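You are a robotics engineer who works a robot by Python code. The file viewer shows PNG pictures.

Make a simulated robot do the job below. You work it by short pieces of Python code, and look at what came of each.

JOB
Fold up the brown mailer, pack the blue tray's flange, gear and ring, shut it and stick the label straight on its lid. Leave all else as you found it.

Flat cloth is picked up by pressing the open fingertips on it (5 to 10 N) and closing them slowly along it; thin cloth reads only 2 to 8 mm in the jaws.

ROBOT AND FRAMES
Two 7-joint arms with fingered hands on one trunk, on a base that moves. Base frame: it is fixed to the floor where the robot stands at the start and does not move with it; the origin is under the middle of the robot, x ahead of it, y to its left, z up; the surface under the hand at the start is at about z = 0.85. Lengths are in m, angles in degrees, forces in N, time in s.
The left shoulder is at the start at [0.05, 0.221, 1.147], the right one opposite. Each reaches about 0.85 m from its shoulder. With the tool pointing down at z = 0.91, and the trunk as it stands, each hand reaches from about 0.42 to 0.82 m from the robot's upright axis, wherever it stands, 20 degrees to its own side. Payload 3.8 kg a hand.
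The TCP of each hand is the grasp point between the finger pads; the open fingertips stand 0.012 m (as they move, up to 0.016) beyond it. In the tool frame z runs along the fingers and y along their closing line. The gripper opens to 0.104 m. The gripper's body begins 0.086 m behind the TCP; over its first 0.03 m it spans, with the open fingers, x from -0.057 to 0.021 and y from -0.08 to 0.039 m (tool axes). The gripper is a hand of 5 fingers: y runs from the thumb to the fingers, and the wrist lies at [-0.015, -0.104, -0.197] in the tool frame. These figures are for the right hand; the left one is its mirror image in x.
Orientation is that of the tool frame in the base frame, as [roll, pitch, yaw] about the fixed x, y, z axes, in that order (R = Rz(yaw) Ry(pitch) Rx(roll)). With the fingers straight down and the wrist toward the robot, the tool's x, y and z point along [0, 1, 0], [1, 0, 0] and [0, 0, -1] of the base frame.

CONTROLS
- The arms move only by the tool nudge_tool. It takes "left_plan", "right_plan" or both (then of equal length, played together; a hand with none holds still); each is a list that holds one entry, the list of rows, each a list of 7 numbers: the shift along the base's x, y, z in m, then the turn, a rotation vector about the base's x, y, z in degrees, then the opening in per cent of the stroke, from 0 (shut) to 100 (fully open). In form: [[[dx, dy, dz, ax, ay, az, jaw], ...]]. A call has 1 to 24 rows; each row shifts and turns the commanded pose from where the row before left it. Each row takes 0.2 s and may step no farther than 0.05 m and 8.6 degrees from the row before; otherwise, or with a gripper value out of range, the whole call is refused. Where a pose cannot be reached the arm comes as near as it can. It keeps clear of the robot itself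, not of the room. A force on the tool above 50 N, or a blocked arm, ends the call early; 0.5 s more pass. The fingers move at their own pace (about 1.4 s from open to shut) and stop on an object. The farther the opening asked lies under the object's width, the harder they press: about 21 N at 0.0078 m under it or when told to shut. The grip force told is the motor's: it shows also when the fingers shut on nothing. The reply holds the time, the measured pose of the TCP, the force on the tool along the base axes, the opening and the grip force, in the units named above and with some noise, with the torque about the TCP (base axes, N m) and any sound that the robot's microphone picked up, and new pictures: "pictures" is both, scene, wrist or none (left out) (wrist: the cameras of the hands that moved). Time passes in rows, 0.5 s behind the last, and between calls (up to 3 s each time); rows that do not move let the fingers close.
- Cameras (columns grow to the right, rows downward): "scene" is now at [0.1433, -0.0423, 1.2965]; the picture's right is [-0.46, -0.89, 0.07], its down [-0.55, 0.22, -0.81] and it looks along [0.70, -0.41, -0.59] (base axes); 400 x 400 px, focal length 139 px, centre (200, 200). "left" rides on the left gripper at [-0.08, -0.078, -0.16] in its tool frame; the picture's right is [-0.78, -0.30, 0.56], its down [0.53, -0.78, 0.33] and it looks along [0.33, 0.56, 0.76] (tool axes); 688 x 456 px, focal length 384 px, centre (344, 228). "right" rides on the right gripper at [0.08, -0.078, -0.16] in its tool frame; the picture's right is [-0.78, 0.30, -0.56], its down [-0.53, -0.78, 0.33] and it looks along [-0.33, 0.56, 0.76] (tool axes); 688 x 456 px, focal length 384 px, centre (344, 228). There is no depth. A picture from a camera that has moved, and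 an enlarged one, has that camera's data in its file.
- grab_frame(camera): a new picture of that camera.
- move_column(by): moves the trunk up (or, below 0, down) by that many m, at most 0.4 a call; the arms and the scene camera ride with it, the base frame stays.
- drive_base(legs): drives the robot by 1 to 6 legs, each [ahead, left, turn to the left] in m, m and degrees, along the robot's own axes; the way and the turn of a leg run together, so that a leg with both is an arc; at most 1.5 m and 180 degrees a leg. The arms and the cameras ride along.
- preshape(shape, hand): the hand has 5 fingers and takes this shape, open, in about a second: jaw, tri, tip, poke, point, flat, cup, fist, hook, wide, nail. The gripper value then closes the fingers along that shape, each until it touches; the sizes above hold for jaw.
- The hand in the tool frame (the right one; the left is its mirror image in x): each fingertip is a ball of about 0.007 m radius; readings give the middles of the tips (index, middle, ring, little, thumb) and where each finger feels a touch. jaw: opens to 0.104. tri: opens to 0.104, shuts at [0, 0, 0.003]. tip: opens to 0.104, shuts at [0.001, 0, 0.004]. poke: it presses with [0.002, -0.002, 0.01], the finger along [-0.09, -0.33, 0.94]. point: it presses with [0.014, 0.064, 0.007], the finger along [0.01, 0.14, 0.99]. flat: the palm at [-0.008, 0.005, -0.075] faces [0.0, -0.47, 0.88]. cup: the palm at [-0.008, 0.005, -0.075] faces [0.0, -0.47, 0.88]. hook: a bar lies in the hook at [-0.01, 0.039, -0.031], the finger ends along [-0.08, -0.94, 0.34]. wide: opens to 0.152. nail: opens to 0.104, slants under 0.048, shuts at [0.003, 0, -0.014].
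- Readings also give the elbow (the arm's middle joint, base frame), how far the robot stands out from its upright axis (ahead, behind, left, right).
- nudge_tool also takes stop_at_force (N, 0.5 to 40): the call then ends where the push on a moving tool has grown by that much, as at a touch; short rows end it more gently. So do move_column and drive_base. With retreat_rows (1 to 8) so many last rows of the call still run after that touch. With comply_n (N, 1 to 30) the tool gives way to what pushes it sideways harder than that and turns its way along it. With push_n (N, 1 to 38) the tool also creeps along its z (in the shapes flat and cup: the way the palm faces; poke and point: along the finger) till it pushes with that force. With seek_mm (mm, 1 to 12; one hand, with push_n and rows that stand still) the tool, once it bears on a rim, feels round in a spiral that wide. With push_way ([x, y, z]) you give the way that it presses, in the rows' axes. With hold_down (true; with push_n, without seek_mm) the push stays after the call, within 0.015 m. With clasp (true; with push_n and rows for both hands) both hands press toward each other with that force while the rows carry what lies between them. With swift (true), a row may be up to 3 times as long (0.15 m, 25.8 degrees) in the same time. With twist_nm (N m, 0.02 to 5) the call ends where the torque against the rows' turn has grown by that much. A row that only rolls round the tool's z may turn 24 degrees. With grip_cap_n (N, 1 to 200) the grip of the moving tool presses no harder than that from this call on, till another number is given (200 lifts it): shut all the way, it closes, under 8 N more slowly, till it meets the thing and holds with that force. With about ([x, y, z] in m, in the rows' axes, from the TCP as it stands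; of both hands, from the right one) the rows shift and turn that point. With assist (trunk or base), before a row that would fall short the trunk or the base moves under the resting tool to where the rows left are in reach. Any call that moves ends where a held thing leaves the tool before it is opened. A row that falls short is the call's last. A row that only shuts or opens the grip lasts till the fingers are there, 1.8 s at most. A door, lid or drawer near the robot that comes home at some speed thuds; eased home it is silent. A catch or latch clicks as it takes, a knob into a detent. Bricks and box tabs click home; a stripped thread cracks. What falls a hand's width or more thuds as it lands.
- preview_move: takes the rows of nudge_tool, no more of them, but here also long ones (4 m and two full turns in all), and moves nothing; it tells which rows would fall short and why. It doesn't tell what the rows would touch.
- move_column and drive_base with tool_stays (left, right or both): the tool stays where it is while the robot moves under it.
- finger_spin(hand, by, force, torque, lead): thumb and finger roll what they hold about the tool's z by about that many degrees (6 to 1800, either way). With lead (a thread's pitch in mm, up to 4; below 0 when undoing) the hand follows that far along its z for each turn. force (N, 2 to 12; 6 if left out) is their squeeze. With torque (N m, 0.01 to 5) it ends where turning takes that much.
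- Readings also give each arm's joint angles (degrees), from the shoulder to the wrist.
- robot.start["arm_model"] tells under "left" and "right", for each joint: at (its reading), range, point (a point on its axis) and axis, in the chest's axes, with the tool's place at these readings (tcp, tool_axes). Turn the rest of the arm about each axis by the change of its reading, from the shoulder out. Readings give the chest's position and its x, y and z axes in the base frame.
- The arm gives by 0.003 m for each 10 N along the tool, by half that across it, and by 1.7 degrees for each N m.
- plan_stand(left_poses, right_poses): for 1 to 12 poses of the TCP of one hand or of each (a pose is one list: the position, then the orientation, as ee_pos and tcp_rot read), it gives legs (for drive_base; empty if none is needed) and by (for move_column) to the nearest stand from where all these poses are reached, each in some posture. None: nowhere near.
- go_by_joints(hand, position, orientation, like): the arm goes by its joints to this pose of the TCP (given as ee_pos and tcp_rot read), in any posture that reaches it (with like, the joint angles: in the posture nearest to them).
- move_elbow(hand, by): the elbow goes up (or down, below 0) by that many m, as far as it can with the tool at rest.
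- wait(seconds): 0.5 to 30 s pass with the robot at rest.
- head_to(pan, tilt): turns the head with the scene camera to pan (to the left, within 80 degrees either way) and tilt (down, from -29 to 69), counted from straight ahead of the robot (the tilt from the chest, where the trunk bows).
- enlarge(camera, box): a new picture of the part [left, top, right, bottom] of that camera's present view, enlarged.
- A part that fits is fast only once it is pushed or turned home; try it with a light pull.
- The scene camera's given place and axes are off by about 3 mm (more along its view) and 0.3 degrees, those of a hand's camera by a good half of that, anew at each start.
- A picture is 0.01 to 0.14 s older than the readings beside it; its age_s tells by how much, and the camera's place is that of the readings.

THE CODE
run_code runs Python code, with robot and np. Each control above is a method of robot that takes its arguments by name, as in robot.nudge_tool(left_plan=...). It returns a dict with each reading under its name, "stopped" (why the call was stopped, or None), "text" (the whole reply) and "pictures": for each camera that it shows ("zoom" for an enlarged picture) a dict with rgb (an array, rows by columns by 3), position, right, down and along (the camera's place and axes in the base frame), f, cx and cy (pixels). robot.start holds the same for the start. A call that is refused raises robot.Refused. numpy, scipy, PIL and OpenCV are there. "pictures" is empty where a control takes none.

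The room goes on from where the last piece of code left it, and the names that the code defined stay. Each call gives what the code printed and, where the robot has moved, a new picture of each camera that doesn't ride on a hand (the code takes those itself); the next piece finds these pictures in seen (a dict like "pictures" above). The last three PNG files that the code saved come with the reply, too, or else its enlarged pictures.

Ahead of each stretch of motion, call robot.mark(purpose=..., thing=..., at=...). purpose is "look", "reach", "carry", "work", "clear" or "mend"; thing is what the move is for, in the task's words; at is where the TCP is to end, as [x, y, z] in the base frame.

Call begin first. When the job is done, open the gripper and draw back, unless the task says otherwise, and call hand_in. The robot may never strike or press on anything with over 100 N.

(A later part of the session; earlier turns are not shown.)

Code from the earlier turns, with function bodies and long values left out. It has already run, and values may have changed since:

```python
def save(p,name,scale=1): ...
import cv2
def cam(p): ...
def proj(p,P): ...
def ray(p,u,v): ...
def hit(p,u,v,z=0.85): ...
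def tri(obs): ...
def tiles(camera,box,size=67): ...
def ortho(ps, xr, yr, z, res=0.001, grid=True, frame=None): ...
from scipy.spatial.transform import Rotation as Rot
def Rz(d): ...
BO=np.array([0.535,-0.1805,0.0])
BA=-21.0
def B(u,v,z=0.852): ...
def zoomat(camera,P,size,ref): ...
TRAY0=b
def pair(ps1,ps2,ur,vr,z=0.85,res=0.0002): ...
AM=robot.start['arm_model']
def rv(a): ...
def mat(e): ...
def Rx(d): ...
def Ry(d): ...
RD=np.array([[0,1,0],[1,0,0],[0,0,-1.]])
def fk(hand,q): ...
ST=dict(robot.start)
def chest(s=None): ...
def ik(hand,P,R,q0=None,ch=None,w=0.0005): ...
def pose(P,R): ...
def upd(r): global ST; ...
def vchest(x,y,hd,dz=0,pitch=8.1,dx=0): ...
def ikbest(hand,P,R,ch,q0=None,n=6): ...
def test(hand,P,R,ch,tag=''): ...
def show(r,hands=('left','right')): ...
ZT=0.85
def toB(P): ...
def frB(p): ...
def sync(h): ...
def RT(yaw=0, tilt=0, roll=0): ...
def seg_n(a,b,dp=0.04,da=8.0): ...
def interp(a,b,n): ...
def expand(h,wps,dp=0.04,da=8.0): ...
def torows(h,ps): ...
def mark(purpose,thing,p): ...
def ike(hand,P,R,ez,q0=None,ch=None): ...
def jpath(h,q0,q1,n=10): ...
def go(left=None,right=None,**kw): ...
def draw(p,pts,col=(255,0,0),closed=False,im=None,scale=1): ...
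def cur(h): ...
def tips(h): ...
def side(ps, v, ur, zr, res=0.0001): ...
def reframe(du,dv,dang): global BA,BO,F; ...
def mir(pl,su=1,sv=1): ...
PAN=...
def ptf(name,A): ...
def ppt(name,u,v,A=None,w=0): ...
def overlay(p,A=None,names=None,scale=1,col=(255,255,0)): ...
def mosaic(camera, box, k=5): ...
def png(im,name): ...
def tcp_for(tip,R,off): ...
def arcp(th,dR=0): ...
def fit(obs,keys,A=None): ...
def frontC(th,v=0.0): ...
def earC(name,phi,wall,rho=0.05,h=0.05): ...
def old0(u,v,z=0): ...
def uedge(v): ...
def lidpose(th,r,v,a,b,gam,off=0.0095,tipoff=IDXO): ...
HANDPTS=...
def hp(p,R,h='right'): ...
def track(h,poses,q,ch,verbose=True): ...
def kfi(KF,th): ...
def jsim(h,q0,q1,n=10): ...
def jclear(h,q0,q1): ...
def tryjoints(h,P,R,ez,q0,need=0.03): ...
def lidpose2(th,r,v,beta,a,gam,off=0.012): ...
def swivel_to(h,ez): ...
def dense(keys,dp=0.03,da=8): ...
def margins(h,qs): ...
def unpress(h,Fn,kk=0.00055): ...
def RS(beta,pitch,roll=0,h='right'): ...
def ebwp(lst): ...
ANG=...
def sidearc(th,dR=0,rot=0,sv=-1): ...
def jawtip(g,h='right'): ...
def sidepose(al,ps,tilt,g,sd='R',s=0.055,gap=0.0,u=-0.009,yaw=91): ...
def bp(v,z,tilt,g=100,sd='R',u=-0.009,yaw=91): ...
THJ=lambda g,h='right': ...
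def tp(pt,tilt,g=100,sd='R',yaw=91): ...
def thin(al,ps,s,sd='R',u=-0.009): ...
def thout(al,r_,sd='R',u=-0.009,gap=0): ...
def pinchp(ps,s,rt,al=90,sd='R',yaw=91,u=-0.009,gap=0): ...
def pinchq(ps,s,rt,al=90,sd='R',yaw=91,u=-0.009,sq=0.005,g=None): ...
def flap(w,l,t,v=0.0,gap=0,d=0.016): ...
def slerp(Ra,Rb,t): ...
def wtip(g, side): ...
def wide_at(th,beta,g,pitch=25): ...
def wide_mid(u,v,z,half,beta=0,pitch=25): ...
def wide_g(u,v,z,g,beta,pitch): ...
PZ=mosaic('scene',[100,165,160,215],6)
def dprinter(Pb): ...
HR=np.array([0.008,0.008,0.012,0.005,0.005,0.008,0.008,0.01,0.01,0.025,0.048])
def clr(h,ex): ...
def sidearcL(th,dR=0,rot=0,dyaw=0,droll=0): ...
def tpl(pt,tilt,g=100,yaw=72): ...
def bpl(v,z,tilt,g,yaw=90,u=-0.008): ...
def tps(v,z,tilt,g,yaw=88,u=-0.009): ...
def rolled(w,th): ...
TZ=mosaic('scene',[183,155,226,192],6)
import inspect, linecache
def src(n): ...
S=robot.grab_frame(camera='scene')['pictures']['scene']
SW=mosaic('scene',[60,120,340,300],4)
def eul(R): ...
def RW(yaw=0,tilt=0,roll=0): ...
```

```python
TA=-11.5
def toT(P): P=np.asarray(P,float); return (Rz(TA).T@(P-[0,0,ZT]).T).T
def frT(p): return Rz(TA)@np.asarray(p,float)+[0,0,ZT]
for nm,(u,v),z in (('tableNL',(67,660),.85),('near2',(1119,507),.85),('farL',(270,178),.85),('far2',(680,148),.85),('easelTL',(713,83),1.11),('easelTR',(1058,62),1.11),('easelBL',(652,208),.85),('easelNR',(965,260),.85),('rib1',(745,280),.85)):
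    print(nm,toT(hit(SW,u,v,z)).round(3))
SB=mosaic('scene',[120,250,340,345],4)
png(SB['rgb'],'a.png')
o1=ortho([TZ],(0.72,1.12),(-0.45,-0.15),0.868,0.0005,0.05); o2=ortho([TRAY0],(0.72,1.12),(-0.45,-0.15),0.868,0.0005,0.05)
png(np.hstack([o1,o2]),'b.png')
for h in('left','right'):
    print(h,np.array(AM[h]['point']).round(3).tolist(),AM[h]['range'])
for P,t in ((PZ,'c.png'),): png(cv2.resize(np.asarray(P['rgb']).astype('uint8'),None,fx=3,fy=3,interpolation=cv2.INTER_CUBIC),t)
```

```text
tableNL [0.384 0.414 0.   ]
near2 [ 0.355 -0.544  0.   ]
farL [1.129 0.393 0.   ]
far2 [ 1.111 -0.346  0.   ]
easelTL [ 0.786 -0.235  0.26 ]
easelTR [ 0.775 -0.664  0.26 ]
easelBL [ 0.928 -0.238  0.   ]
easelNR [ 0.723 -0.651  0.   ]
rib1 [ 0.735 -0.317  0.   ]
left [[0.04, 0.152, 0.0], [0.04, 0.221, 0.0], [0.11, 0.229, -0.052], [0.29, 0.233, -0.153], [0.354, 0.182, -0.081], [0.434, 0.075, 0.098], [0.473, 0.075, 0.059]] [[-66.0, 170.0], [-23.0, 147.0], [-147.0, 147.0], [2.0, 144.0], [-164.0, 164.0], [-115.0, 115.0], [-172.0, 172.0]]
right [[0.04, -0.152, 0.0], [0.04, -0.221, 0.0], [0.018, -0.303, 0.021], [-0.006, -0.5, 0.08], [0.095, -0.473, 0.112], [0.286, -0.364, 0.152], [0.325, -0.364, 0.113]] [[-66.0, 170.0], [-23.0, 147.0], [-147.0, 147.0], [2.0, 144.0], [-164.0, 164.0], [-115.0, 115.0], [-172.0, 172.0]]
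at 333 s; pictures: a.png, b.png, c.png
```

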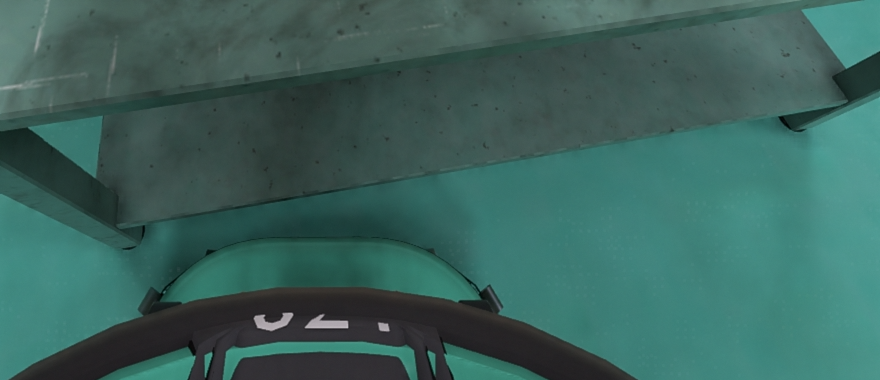

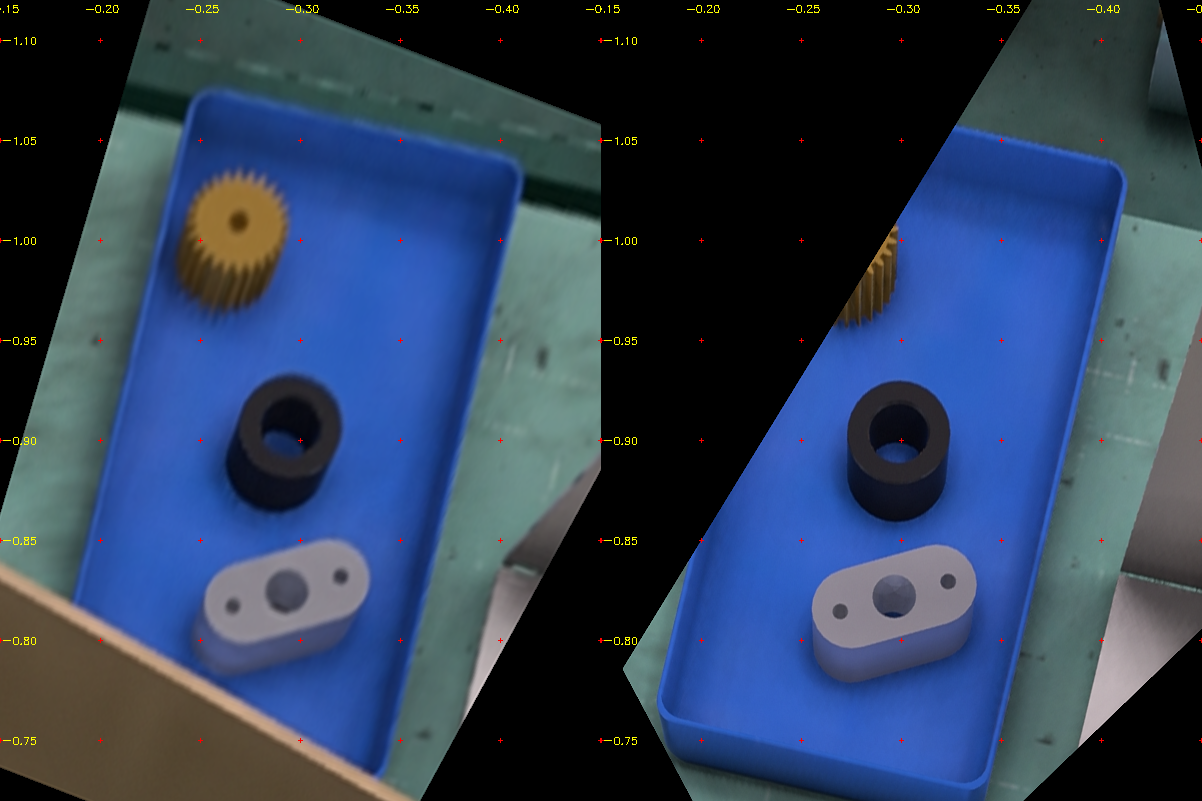

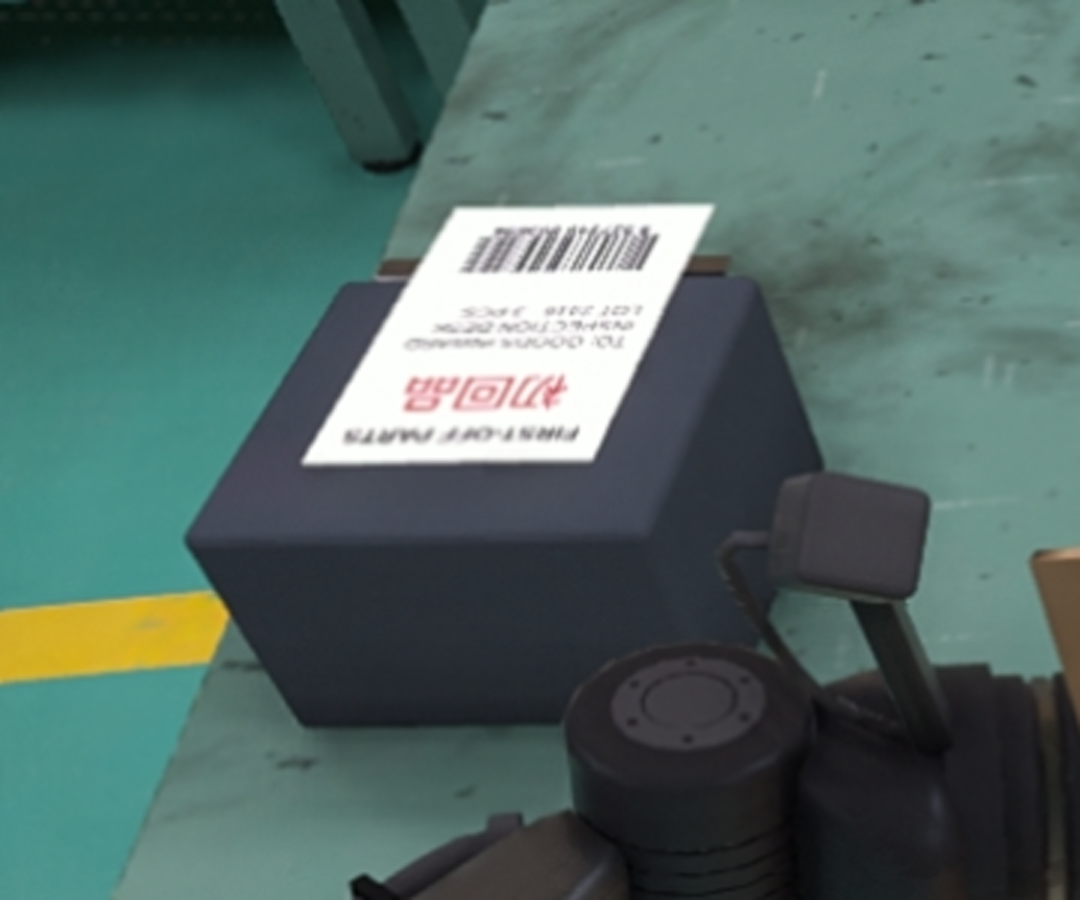

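```python
TA=-13.1
bx=np.array(ST['robot x, y, heading'][:2]+[0]); hd=ST['robot x, y, heading'][2]
print('base T',toT(bx).round(3))
for nm,(u,v),zs in (('legL',(132,243),(0,)),('legR',(795,126),(0,)),('shelfL',(125,224),(0.12,0.15,0.2)),('shelfR',(845,103),(0.12,0.15,0.2)),('front',(320,238),(0.15,0.2,0.25,0.3)),('cornL',(210,251),(0.15,0.25)),('cornR',(432,250),(0.15,0.25)),('whL',(145,295),(0.08,0.15)),('whR',(497,295),(0.08,0.15))):
    for z in zs:
        P=hit(SB,u,v,z); print(nm,z,'T',toT(P)[:2].round(3),'robot',(Rz(hd).T@(P-bx))[:2].round(3))
print('box T',toT(frB([0,0,0])).round(3),BA-TA)
for nm,P in (('gear',[1.009,-0.269,.868]),('ring',[0.905,-0.297,.868]),('fl',[0.823,-0.295,.868])): print(nm,toT(P).round(3))
```

```text
base T [ 0.095  0.061 -0.85 ]
legL 0 T [0.392 0.383] robot [0.251 0.36 ]
legR 0 T [ 0.395 -1.033] robot [ 0.445 -1.044]
shelfL 0.12 T [0.404 0.368] robot [0.265 0.347]
shelfL 0.15 T [0.399 0.361] robot [0.261 0.338]
shelfL 0.2 T [0.391 0.348] robot [0.254 0.324]
shelfR 0.12 T [ 0.401 -1.071] robot [ 0.457 -1.08 ]
shelfR 0.15 T [ 0.396 -1.044] robot [ 0.448 -1.054]
shelfR 0.2 T [ 0.388 -0.999] robot [ 0.434 -1.011]
front 0.15 T [0.332 0.025] robot [ 0.24  -0.004]
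front 0.2 T [0.327 0.026] robot [ 0.234 -0.004]
front 0.25 T [0.321 0.026] robot [ 0.228 -0.004]
front 0.3 T [0.315 0.027] robot [ 0.223 -0.004]
cornL 0.15 T [0.341 0.213] robot [0.223 0.184]
cornL 0.25 T [0.329 0.199] robot [0.213 0.169]
cornR 0.15 T [ 0.289 -0.162] robot [ 0.223 -0.195]
cornR 0.25 T [ 0.282 -0.146] robot [ 0.213 -0.179]
whL 0.08 T [0.305 0.334] robot [0.171 0.299]
whL 0.15 T [0.299 0.319] robot [0.167 0.283]
whR 0.08 T [ 0.22  -0.269] robot [ 0.168 -0.31 ]
whR 0.15 T [ 0.219 -0.252] robot [ 0.165 -0.293]
box T [ 0.562 -0.042  0.   ] -16.6505127021644
gear [ 1.044 -0.033  0.018]
ring [ 0.949 -0.084  0.018]
fl [ 0.868 -0.101  0.018]
at 333 s; pictures: none, as the robot has not moved
```

```python
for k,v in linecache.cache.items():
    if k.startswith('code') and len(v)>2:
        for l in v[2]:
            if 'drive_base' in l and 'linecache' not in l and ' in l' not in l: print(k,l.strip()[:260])
for h in('left','right'):
    R=Rz(BA).T@mat(ST[h+'_tcp_rot']); print(h,toB(ST[h+'_ee_pos']).round(4),'y',R[:,1].round(2),'z',R[:,2].round(2)); print(tips(h).round(4))
L=robot.grab_frame(camera='left')['pictures']['left']; Rr=robot.grab_frame(camera='right')['pictures']['right']
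png(overlay(L,scale=1.5),'a.png'); png(overlay(Rr,scale=1.5),'b.png')
def RTb(yaw=0,tilt=0,roll=0): return Rz(TA)@Rz(yaw)@Ry(tilt)@Rx(roll)@RD
for poses in ([[*frT([1.044,-0.033,0.012])]+eul(RTb(-90)),[*frT([0.868,-0.101,0.012])]+eul(RTb(-151)),[*frT([0.55,0.22,0.015])]+eul(RTb(-200))],):
    print(robot.plan_stand(left_poses=poses)['text'])
```

```text
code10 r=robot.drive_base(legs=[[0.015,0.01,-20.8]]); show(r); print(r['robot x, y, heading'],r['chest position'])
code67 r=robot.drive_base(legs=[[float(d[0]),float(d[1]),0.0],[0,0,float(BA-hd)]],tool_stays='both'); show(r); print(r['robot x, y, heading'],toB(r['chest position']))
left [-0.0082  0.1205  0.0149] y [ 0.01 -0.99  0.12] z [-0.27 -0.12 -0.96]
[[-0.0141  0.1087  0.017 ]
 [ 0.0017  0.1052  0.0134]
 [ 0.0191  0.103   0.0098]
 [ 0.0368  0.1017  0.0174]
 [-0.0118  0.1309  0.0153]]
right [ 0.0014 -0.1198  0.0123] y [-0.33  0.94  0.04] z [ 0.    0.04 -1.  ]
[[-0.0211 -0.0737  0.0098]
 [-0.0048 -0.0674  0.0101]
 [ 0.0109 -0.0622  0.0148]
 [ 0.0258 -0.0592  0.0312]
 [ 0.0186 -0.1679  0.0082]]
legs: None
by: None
at 333 s; pictures: scene, a.png, b.png
```

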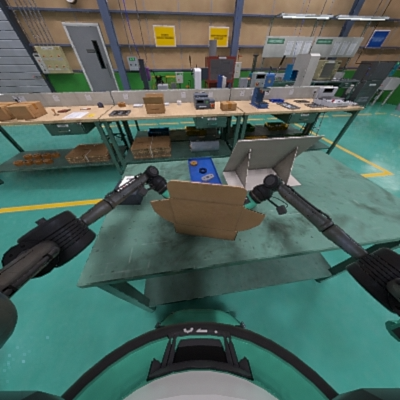

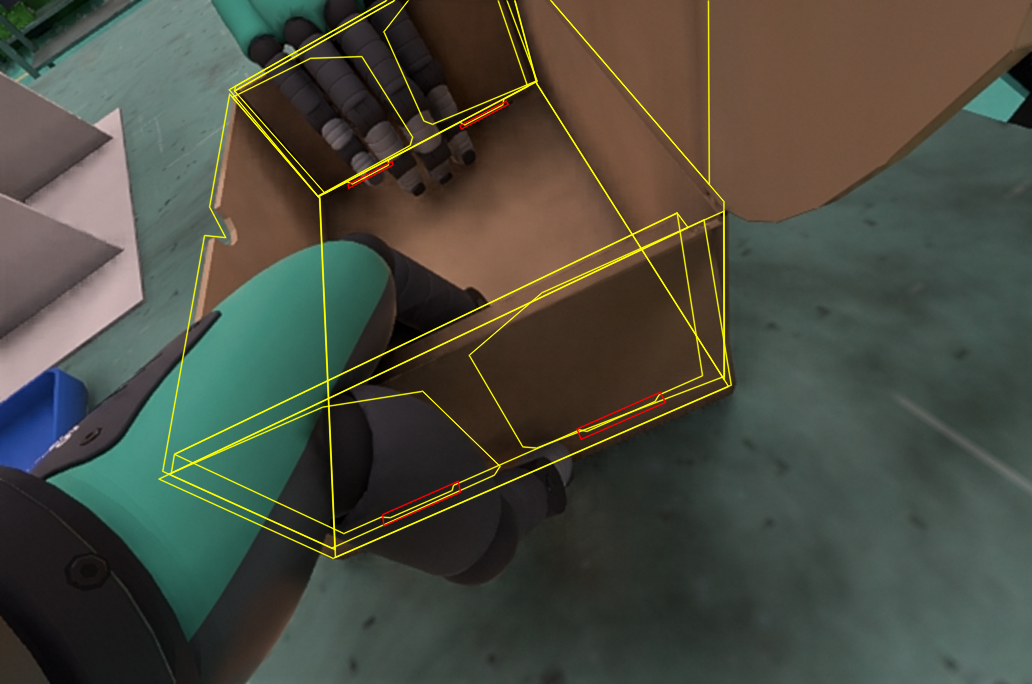

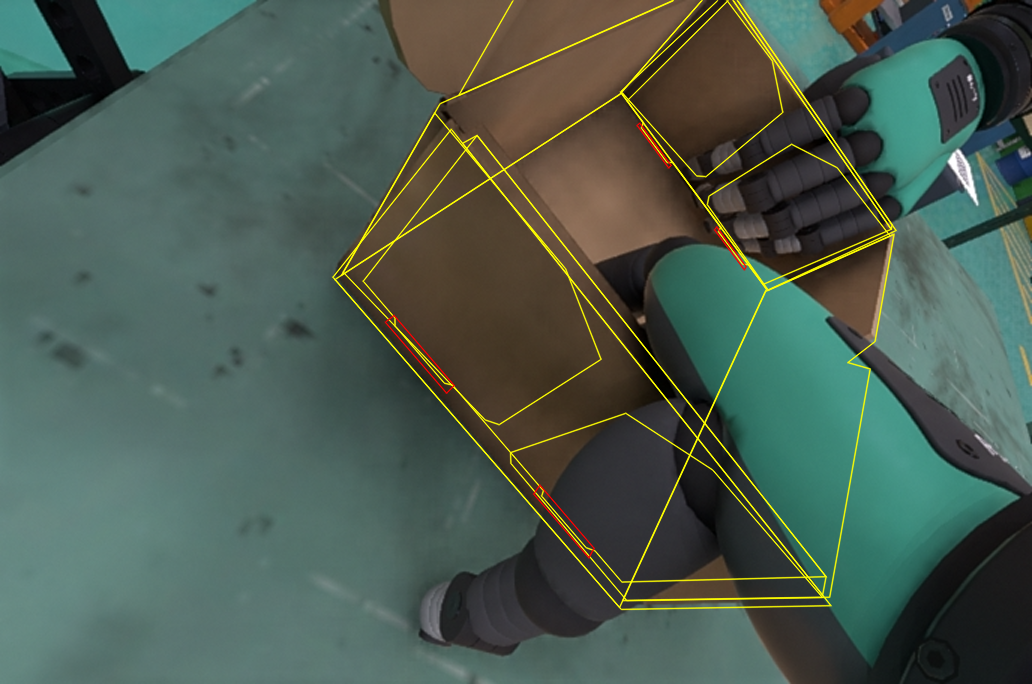

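```python
def stand_T(legs):
    x,y,h=ST['robot x, y, heading']; p=np.array([x,y,ZT])
    for a,l,t in legs: p=p+Rz(h)@[a,l,0]; h+=t
    return toT(p)[:2].round(3),round(h-TA,1)
tests={'gear':[[*frT([1.044,-0.033,0.012])]+eul(RTb(-90))],'fl':[[*frT([0.868,-0.101,0.012])]+eul(RTb(-151))],'fl2':[[*frT([0.868,-0.101,0.012])]+eul(RTb(-70))],'ring':[[*frT([0.949,-0.084,0.012])]+eul(RTb(-90))],'box':[[*frT([0.55,0.22,0.015])]+eul(RTb(-200))]}
for k,p in tests.items():
    for h in('left','right'):
        r=robot.plan_stand(**{h+'_poses':p}); print(k,h,r.get('legs'),r.get('by'),stand_T(r['legs']) if r.get('legs') is not None else '')
```

```text
gear left [[0.6, 0.75, 0.0], [0.0, 0.0, -90.0]] -0.3 (array([0.791, 0.722]), -97.8)
gear right [[0.6, 0.75, 0.0]] -0.1 (array([0.791, 0.722]), -7.8)
fl left None None 
fl right [[0.6, 0.75, 0.0]] -0.2 (array([0.791, 0.722]), -7.8)
fl2 left [[0.0, -0.15, 0.0], [0.0, 0.0, -30.0]] -0.3 (array([ 0.075, -0.088]), -37.8)
fl2 right [[0.0, -0.15, 0.0], [0.0, 0.0, 60.0]] -0.3 (array([ 0.075, -0.088]), 52.2)
ring left None None 
ring right [[0.6, 0.75, 0.0]] -0.1 (array([0.791, 0.722]), -7.8)
box left [] -0.1 (array([0.095, 0.061]), -7.8)
box right [[-0.075, 0.225, 0.0], [0.0, 0.0, 15.0]] -0.2 (array([0.051, 0.294]), 7.2)
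at 333 s; pictures: scene
```

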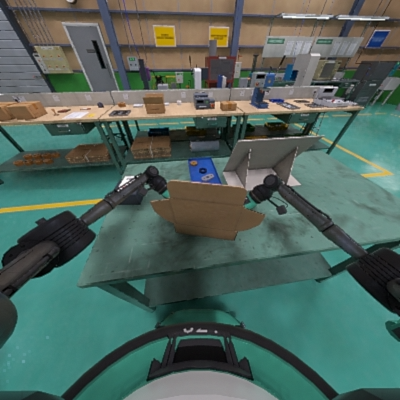

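```python
def chest_at(n,t,hdT,trav):
    x=0.0076-0.338*trav; pit=8.1-61.5*trav; H=Rz(TA+hdT)
    c=frT([n,t,0])+H@[x,0,0]; c[2]=1.1526+1.018*trav
    return c,H@Ry(pit)
def RTh(yaw,pitch=0,tilt=0,h='left'):
    # table frame; pitch>0 leans the wrist toward the index side (about the closing line)
    return Rz(TA+yaw)@Ry(tilt)@Rx((1 if h=='left' else -1)*pitch)@RD
print((Rz(TA).T@RTh(0,20))@[-0.08,-0.078,-0.16],(Rz(TA).T@RTh(0,0))@[-0.08,-0.078,-0.16])
def trackT(h,wps,q,ch,verbose=True,ns=4):
    out=[]; prev=None
    for i,(p,R) in enumerate(wps):
        steps=[(p,R)] if prev is None else [(np.array(prev[0])+(np.array(p)-prev[0])*k/ns,slerp(prev[1],R,k/ns)) for k in range(1,ns+1)]
        for pp,RR in steps:
            q,e,a,pts=ik(h,frT(pp),RR,q,ch,w=0.003); out.append((q,e,a,toT(pts),pp,RR))
        if verbose: print(i,np.round(p,3),q.round(0),round(e,4),round(a,1),'sh',toT(pts[1]).round(2),'elb',toT(pts[3]).round(2),'wr',toT(pts[5]).round(2))
        prev=(np.array(p,float),R)
    return out
qL=np.array(ST['left_joint angles'])
for st in((0.75,0.70,-125,0.0),(0.75,0.70,-125,0.078),(0.70,0.69,-115,0.0)):
    print(st); ch=chest_at(*st)
    wps=[([0.68,0.2,0.16],RTh(-180)),([0.868,-0.101,0.1],RTh(-151)),([0.868,-0.101,0.012],RTh(-151)),([0.56,0.19,0.14],RTh(-200)),([0.53,0.2,0.015],RTh(-200)),([0.949,-0.084,0.012],RTh(-120)),([1.044,-0.033,0.012],RTh(-100))]
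    trackT('left',wps,qL,ch)
```

```text
[-0.078      -0.12989863  0.12298921] [-0.078 -0.08   0.16 ]
(0.75, 0.7, -125, 0.0)
0 [0.68 0.2  0.16] [ 61.  74. -39. 117.  98. -73. -16.] 0.0001 0.0 sh [0.9  0.53 0.3 ] elb [1.08 0.3  0.26] wr [0.78 0.18 0.36]
1 [ 0.868 -0.101  0.1  ] [ 77.  58. -43.  41.  89. -76. -51.] 0.0001 0.0 sh [0.9  0.53 0.3 ] elb [1.   0.26 0.26] wr [ 0.97 -0.06  0.3 ]
2 [ 0.868 -0.101  0.012] [ 68.  55. -42.  36.  93. -68. -58.] 0.0 0.0 sh [0.9  0.53 0.3 ] elb [0.99 0.26 0.23] wr [ 0.97 -0.06  0.21]
3 [0.56 0.19 0.14] [ 73.  45. -50.  93.  94. -82. -34.] 0.0 0.0 sh [0.9  0.53 0.3 ] elb [0.94 0.25 0.22] wr [0.65 0.14 0.34]
4 [0.53  0.2   0.015] [ 63.  41. -55.  89.  86. -69. -39.] 0.0 0.0 sh [0.9  0.53 0.3 ] elb [0.93 0.27 0.18] wr [0.62 0.15 0.21]
5 [ 0.949 -0.084  0.012] [ 51.  78. -47.  65.  92. -47. -15.] 0.0 0.0 sh [0.9  0.53 0.3 ] elb [1.09 0.32 0.25] wr [ 1.01 -0.    0.21]
6 [ 1.044 -0.033  0.012] [ 42. 100. -58.  82.  93. -32.  14.] 0.0 0.0 sh [0.9  0.53 0.3 ] elb [1.14 0.37 0.33] wr [1.08 0.07 0.21]
(0.75, 0.7, -125, 0.078)
0 [0.68 0.2  0.16] [ 51.  71. -46. 112.  92. -63. -22.] 0.0001 0.0 sh [0.92 0.56 0.38] elb [1.08 0.32 0.32] wr [0.78 0.18 0.36]
1 [ 0.868 -0.101  0.1  ] [ 77.  44. -48.  13.  91. -68. -68.] 0.0019 0.6 sh [0.92 0.56 0.38] elb [0.95 0.27 0.34] wr [ 0.97 -0.06  0.3 ]
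2 [ 0.868 -0.101  0.012] [ 68.  42. -45.  11.  96. -59. -74.] 0.0105 3.0 sh [0.92 0.56 0.38] elb [0.94 0.27 0.3 ] wr [ 0.96 -0.04  0.21]
3 [0.56 0.19 0.14] [ 64.  43. -55.  86.  92. -73. -42.] 0.0 0.0 sh [0.92 0.56 0.38] elb [0.95 0.28 0.28] wr [0.65 0.14 0.34]
4 [0.53  0.2   0.015] [ 56.  35. -60.  75.  87. -62. -50.] 0.0 0.0 sh [0.92 0.56 0.38] elb [0.92 0.3  0.24] wr [0.62 0.15 0.21]
5 [ 0.949 -0.084  0.012] [ 48.  64. -49.  48.  92. -42. -24.] 0.0 0.0 sh [0.92 0.56 0.38] elb [1.06 0.32 0.29] wr [ 1.01 -0.    0.21]
6 [ 1.044 -0.033  0.012] [ 33.  86. -56.  70.  87. -28.  13.] 0.0 0.0 sh [0.92 0.56 0.38] elb [1.14 0.36 0.35] wr [1.08 0.07 0.21]
(0.7, 0.69, -115, 0.0)
0 [0.68 0.2  0.16] [ 62.  63. -37. 115.  96. -79. -21.] 0.0001 0.0 sh [0.88 0.55 0.3 ] elb [1.05 0.33 0.23] wr [0.78 0.18 0.36]
1 [ 0.868 -0.101  0.1  ] [ 90.  40. -44.  17.  82. -78. -65.] 0.0007 0.2 sh [0.88 0.55 0.3 ] elb [0.93 0.27 0.29] wr [ 0.97 -0.06  0.3 ]
2 [ 0.868 -0.101  0.012] [ 83.  37. -42.  11.  85. -70. -72.] 0.0031 1.0 sh [0.88 0.55 0.3 ] elb [0.92 0.27 0.26] wr [ 0.97 -0.06  0.21]
3 [0.56 0.19 0.14] [ 73.  37. -49.  92.  93. -85. -37.] 0.0 0.0 sh [0.88 0.55 0.3 ] elb [0.93 0.28 0.21] wr [0.65 0.14 0.34]
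4 [0.53  0.2   0.015] [ 63.  33. -56.  88.  85. -73. -43.] 0.0 0.0 sh [0.88 0.55 0.3 ] elb [0.92 0.29 0.16] wr [0.62 0.15 0.21]
5 [ 0.949 -0.084  0.012] [ 60.  62. -43.  55.  83. -56. -23.] 0.0 0.0 sh [0.88 0.55 0.3 ] elb [1.05 0.33 0.22] wr [ 1.01 -0.    0.21]
6 [ 1.044 -0.033  0.012] [ 45.  84. -46.  74.  85. -43.   4.] 0.0 0.0 sh [0.88 0.55 0.3 ] elb [1.12 0.39 0.27] wr [1.08 0.07 0.21]
at 333 s; pictures: none, as the robot has not moved
```

```python
unpress('left',37); unpress('right',32)
pl=np.array([-0.004,0.1175,0.03]); pr=np.array([0.002,-0.117,0.03])
mark('reach','mailer',pr)
r=go(left=[(pl,None,24,3),(None,None,0,1)],right=[(pr,None,85,3),(None,None,0,1)],grip_cap_n=12)
L=robot.grab_frame(camera='left')['pictures']['left']; Rr=robot.grab_frame(camera='right')['pictures']['right']
png(overlay(L,scale=1.5),'a.png'); png(overlay(Rr,scale=1.5),'b.png')
```

```text
t 338.5 stopped: None
  >> left joints allow a turn about the tool's z of: [10.0, -200.0]
  >> right joints allow a turn about the tool's z of: [180.0, -120.0]
  >> stops so far: 1
left box [-0.0047  0.1204  0.032 ] F(box) [-0.4  3.  -1.2] w 0.0149 g 11.8 jaw q [62.3, 19.3, -57.0, 48.2, 101.2, -92.9, -70.2] elb [-0.25  0.3   0.24]
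    left_touch [[-0.0073, 0.0092, 0.0026], [0.0113, 0.0083, 0.0017], [0.0265, 0.0069, -0.0002], None, [-0.0028, -0.0009, 0.0013]]
    left joints allow a turn about the tool's z of [10.0, -200.0]
    idx [-0.011   0.1065  0.0329] thumb [-0.0083  0.1262  0.0317]
right box [ 0.0016 -0.1191  0.0292] F(box) [ 0.5 -2.6  0.5] w 0.0067 g 12.4 jaw q [43.2, 38.3, -41.5, 86.1, 86.4, -85.8, -71.4] elb [-0.22 -0.39  0.21]
    right_touch [[0.008, 0.0082, 0.0036], [-0.0097, 0.0031, 0.0046], None, None, [-0.0014, -0.0055, 0.0031]]
    right joints allow a turn about the tool's z of [180.0, -120.0]
    idx [-0.0088 -0.1101  0.0249] thumb [ 0.0036 -0.1295  0.0264]
    left cmd-meas mm [ 0.7 -2.9 -2. ] deg 6.0
    right cmd-meas mm [0.4 2.1 0.8] deg 3.6
at 339 s; pictures: scene, a.png, b.png
```

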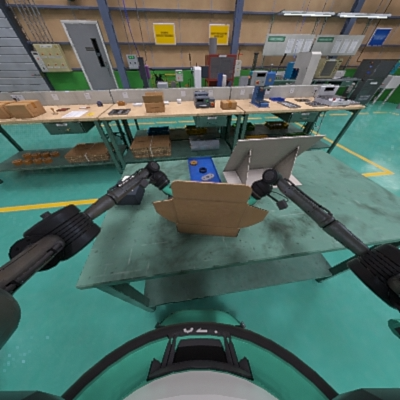

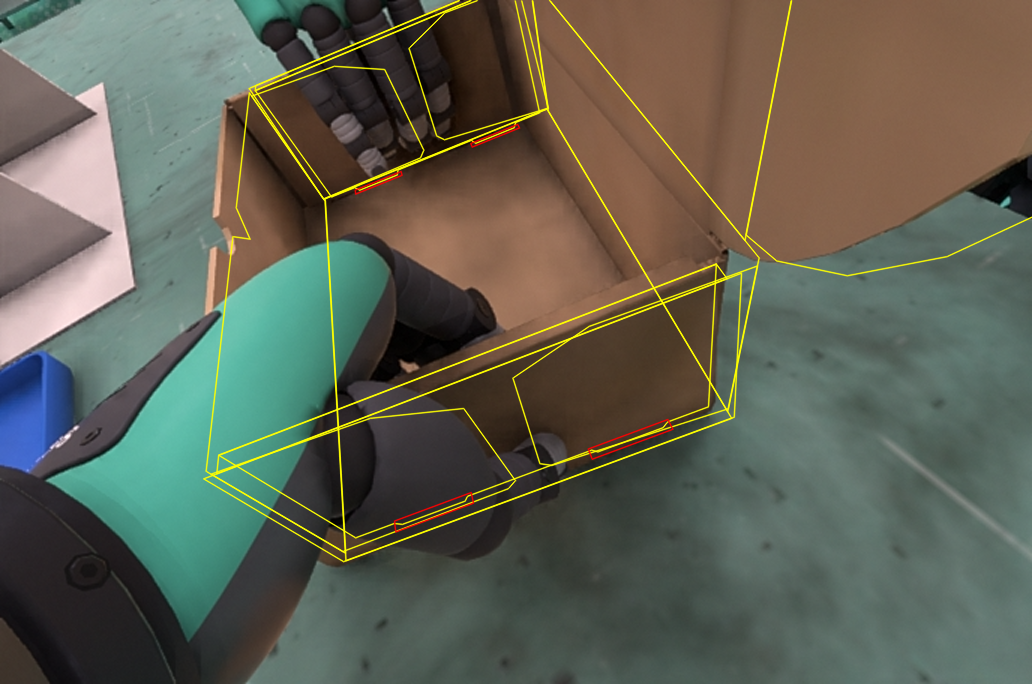

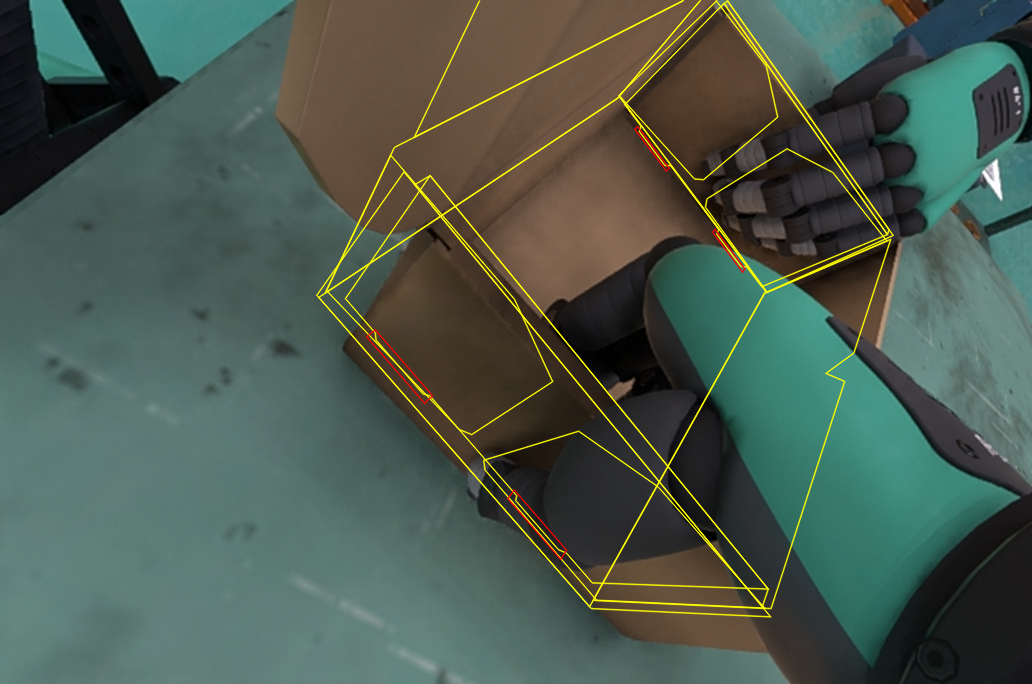

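```python
sync('left'); sync('right')
obs=[('base',-0.077,-0.121,Rr,343/1.5,347/1.5),('base',0.077,-0.121,Rr,625/1.5,635/1.5),('base',-0.077,0.121,L,716/1.5,408/1.5),('front',0.154,-0.118,L,226/1.5,101/1.5),('back',-0.155,0.118,L,722/1.5,245/1.5)]
A=fit(obs,['du','dv','yaw'])
reframe(A['du'],A['dv'],A['yaw']); print(BO,BA)
pl=cur('left')+[0,0,0.03]; pr=cur('right')+[0,0,0.03]
mark('carry','mailer',pr)
r=go(left=[(pl,None,0,3)],right=[(pr,None,0,3)])
L=robot.grab_frame(camera='left')['pictures']['left']; Rr=robot.grab_frame(camera='right')['pictures']['right']
png(np.vstack([L['rgb'],Rr['rgb']]),'a.png')
x,y,hd=ST['robot x, y, heading']; BREL=Rz(hd).T@(BO-[x,y,0]); AREL=BA-hd; print(BREL,AREL,ST['stands out'])
```

```text
{'du': 0.0114, 'dv': -0.0026, 'yaw': 3.1349} rms 2.98
[ 0.54647768 -0.17660685  0.        ] -26.615583303452286
t 339.6 stopped: None
  >> left joints allow a turn about the tool's z of: [20.0, -200.0]
  >> right joints allow a turn about the tool's z of: [170.0, -120.0]
  >> stops so far: 1
left box [-0.011   0.1242  0.0634] F(box) [ 0.3  3.7 -0.6] w 0.0146 g 12.0 jaw q [63.2, 21.3, -55.6, 53.2, 101.8, -94.5, -65.9] elb [-0.24  0.32  0.25]
    left_touch [[-0.0075, 0.0094, 0.0019], [0.0115, 0.0081, 0.0016], [0.0276, 0.0074, 0.0002], [0.0417, 0.0067, -0.012], [-0.0027, -0.002, 0.0025]]
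    left joints allow a turn about the tool's z of [20.0, -200.0]
    idx [-0.0179  0.1107  0.0643] thumb [-0.0142  0.1302  0.0631]
right box [-0.0171 -0.1155  0.0595] F(box) [ 0.5 -3.4 -0.6] w 0.0068 g 12.2 jaw q [44.8, 39.2, -40.3, 89.0, 87.6, -88.4, -68.2] elb [-0.25 -0.38  0.22]
    right_touch [[0.0079, 0.0078, 0.004], [-0.0086, 0.0032, 0.0049], None, None, [-0.0007, -0.0051, 0.0027]]
    right joints allow a turn about the tool's z of [170.0, -120.0]
    idx [-0.0268 -0.1059  0.0552] thumb [-0.0156 -0.1259  0.0567]
    left cmd-meas mm [ 1.6 -0.5 -1.4] deg 0.1
    right cmd-meas mm [ 0.9 -0.4 -0.3] deg 0.1
[ 0.48748051 -0.04324967  0.        ] -5.715583303452288 [0.645, 0.378, 0.382, 0.471]
at 340 s; pictures: scene, a.png
```

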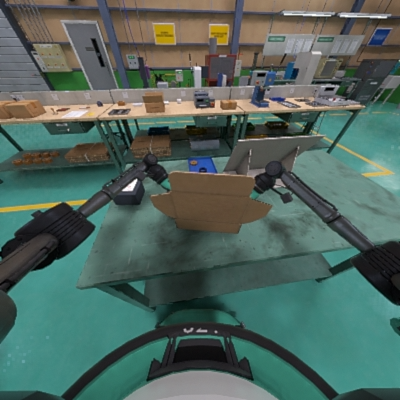

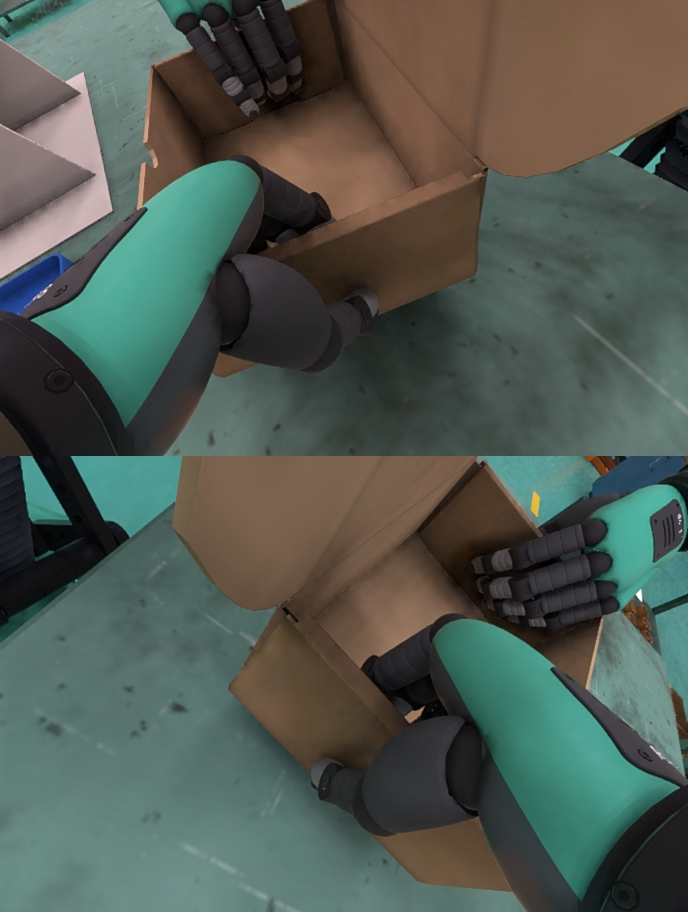

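```python
def pose_T():
    x,y,hd=ST['robot x, y, heading']; return toT([x,y,ZT])[:2],hd-TA
def R2(a): return Rz(a)[:2,:2]
p0,h0=pose_T(); h1=-90-AREL; C=np.array([0.40,0.39]); rad=0.36
pa=C-rad*R2(h0)[:,0]; pb=C-rad*R2(h1)[:,0]; pe=np.array([0.545,0.21])-R2(h1)@BREL[:2]
legs=[[*(R2(h0).T@(pa-p0)),0.0],[0.0,rad*np.radians(h0-h1),h1-h0],[*(R2(h1).T@(pe-pb)),0.0]]
legs=[[round(float(x),4) for x in l] for l in legs]; print(legs,pe,h1)
robot.mark(purpose='carry',thing='mailer',at=[round(float(x),3) for x in frT([0.43,0.227,0.06])])
r=robot.drive_base(legs=legs); show(r); print(pose_T(),ST['stands out'])
x,y,hd=ST['robot x, y, heading']; BO=np.array([x,y,0])+Rz(hd)@BREL; BA=hd+AREL; F=(BO,Rz(BA)); sync('left'); sync('right')
print('box T',toT(frB([0,0,0])).round(3),BA-TA,cur('left').round(4),cur('right').round(4))
SW2=mosaic('scene',[60,100,340,320],4); png(SW2['rgb'],'a.png')
L=robot.grab_frame(camera='left')['pictures']['left']; Rr=robot.grab_frame(camera='right')['pictures']['right']
png(np.vstack([L['rgb'],Rr['rgb']]),'b.png')
```

```text
[[-0.1027, 0.3675, 0.0], [0.0, 0.4806, -76.4844], [0.0661, 0.1696, 0.0]] [0.53948628 0.69936426] -84.28441669654771
t 347.5 stopped: None
  >> stops so far: 1
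  >> cut short: leg 2
left box [0.0437 0.2903 0.0634] F(box) [3.4 0.3 0.4] w 0.0147 g 12.2 jaw q [63.2, 21.2, -55.6, 53.1, 101.9, -94.6, -65.9] elb [0.18 0.56 0.25]
    left_touch [[-0.006, 0.0091, 0.0031], [0.0104, 0.0082, 0.002], [0.0271, 0.0069, -0.0008], None, [-0.0022, -0.0006, 0.0016]]
    idx [0.0287 0.292  0.0636] thumb [0.0488 0.2948 0.0631]
right box [-0.1905  0.2372  0.0588] F(box) [-2.4 -1.2 -1.3] w 0.0053 g 11.8 jaw q [44.9, 39.2, -40.3, 89.0, 87.6, -88.4, -68.1] elb [-0.5   0.41  0.21]
    right_touch [[0.0078, 0.0058, 0.0034], [-0.0091, 0.0021, 0.0042], None, None, [-0.0008, -0.0052, 0.0032]]
    idx [-0.1839  0.249   0.0555] thumb [-0.2003  0.2332  0.056 ]
(array([0.54926208, 0.69857059]), -84.2) [0.645, 0.384, 0.381, 0.471]
box T [0.555 0.209 0.   ] -89.9155833034523 [-0.0144  0.1272  0.0634] [-0.0179 -0.113   0.0588]
at 347 s; pictures: scene, a.png, b.png
```

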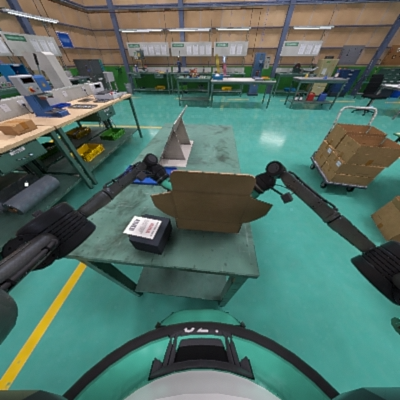

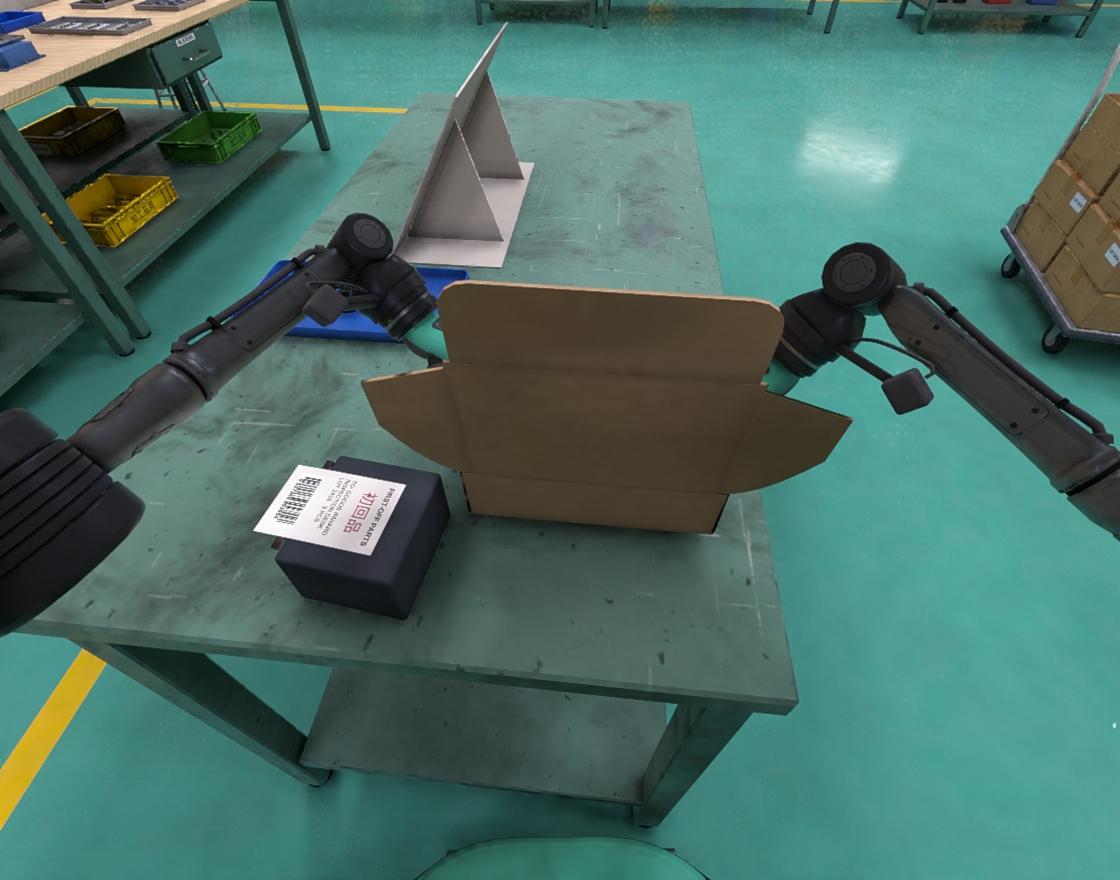

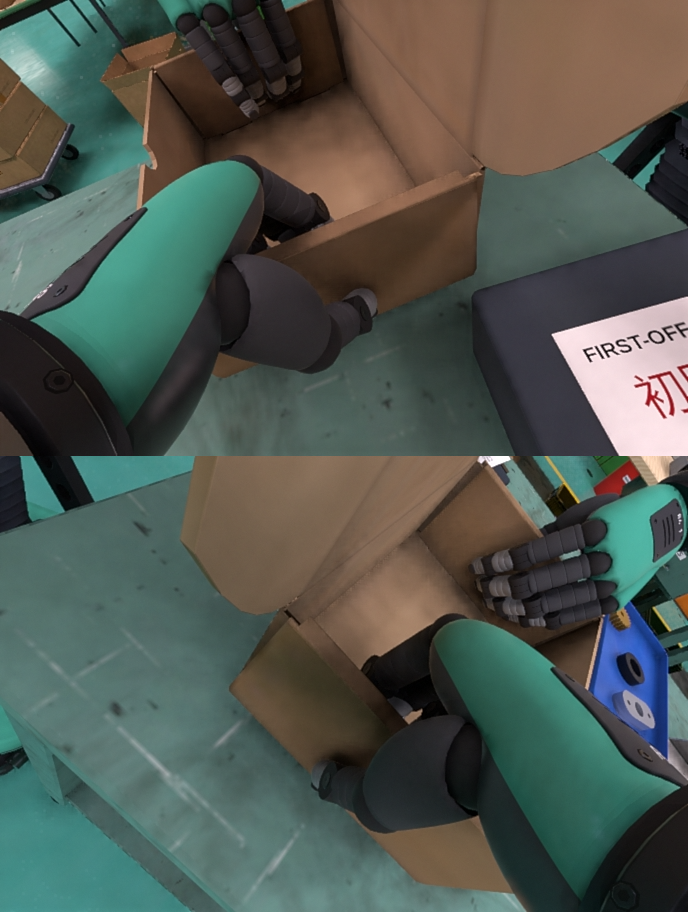

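```python
d=np.array([0.005,-0.015,-0.031])
pl=cur('left')+d; pr=cur('right')+d
mark('carry','mailer',pr)
r=go(left=[(pl+[0,0,0.008],None,0,2),(pl,None,0,2)],right=[(pr+[0,0,0.008],None,0,2),(pr,None,0,2)])
reframe(d[0],d[1],0)
pl=cur('left'); pr=cur('right')
tl=np.array([0.015,0.13,0.14]); tr=np.array([0.015,-0.125,0.14])
mark('clear','mailer',tr)
r=go(left=[(None,None,55,1),(pl+[0.005,0,0.04],None,55,2),(tl,RT(-100,0,0),55,3)],right=[(None,None,55,1),(pr+[0.005,0,0.04],None,55,2),(tr,RT(100,0,0),55,3)],preview=True)
r=go(left=[(None,None,55,1),(pl+[0.005,0,0.04],None,55,2),(tl,RT(-100,0,0),55,3)],right=[(None,None,55,1),(pr+[0.005,0,0.04],None,55,2),(tr,RT(100,0,0),55,3)])
L=robot.grab_frame(camera='left')['pictures']['left']; Rr=robot.grab_frame(camera='right')['pictures']['right']
png(overlay(L,scale=1.5),'a.png'); png(overlay(Rr,scale=1.5),'b.png')
```

```text
t 348.6 stopped: None
  >> left joints allow a turn about the tool's z of: [10.0, -200.0]
  >> right joints allow a turn about the tool's z of: [180.0, -120.0]
  >> stops so far: 1
left box [-0.0095  0.1116  0.0315] F(box) [-0.6  2.8 -0.4] w 0.0147 g 11.6 jaw q [62.7, 16.5, -56.5, 45.7, 100.0, -92.6, -70.1] elb [-0.24  0.3   0.25]
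    left_touch [[-0.0064, 0.0089, 0.002], [0.0096, 0.0078, 0.0027], [0.0273, 0.008, 0.0006], None, [-0.0023, 0.0, 0.0006]]
    left joints allow a turn about the tool's z of [10.0, -200.0]
    idx [-0.0148  0.0974  0.0317] thumb [-0.0128  0.1176  0.0312]
right box [-0.0146 -0.1282  0.0285] F(box) [ 0.1 -3.9  0.9] w 0.0052 g 12.0 jaw q [42.8, 39.4, -40.5, 85.2, 87.0, -86.6, -73.2] elb [-0.26 -0.37  0.21]
    right_touch [[0.0078, 0.0078, 0.0036], [-0.0086, 0.0027, 0.0035], None, None, [-0.0003, -0.0042, 0.0035]]
    right joints allow a turn about the tool's z of [180.0, -120.0]
    idx [-0.0245 -0.1191  0.0252] thumb [-0.0131 -0.1387  0.0257]
    left cmd-meas mm [0.1 0.6 0.9] deg 0.3
    right cmd-meas mm [ 1.7  0.2 -0.7] deg 0.0
6 rows; preview: every row is in reach
left fingertips at the last pose, as now bent (base frame): [[0.685, 0.041, 0.987], [0.679, 0.028, 0.987], [0.673, 0.011, 0.99], [0.666, -0.002, 1.002], [0.701, 0.032, 0.989]]
right fingertips at the last pose, as now bent (base frame): [[0.46, 0.096, 0.988], [0.455, 0.079, 0.987], [0.452, 0.064, 0.99], [0.482, 0.046, 1.002], [0.437, 0.092, 0.988]]
t 351.7 stopped: None
  >> left joints allow a turn about the tool's z of: [60.0, -240.0]
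  >> right joints allow a turn about the tool's z of: [220.0, -120.0]
  >> stops so far: 1
left box [0.0172 0.1283 0.1394] F(box) [ 0.4  0.3 -0.2] w 0.0574 g 0.0 jaw q [68.6, 25.4, -54.9, 69.9, 95.1, -89.7, -67.9] elb [-0.25  0.36  0.28]
    left joints allow a turn about the tool's z of [60.0, -240.0]
    idx [0.0047 0.0938 0.1356] thumb [0.023  0.1639 0.1359]
right box [ 0.0142 -0.126   0.1417] F(box) [0.5 0.3 0.2] w 0.0572 g 0.0 jaw q [52.8, 40.1, -35.3, 85.5, 90.6, -94.0, -62.3] elb [-0.24 -0.36  0.24]
    right joints allow a turn about the tool's z of [220.0, -120.0]
    idx [ 0.0018 -0.092   0.1379] thumb [ 0.0209 -0.1623  0.1385]
    left cmd-meas mm [-2.2  1.7  0.6] deg 0.4
    right cmd-meas mm [ 0.8  1.  -1.7] deg 0.2
at 352 s; pictures: scene, a.png, b.png
```

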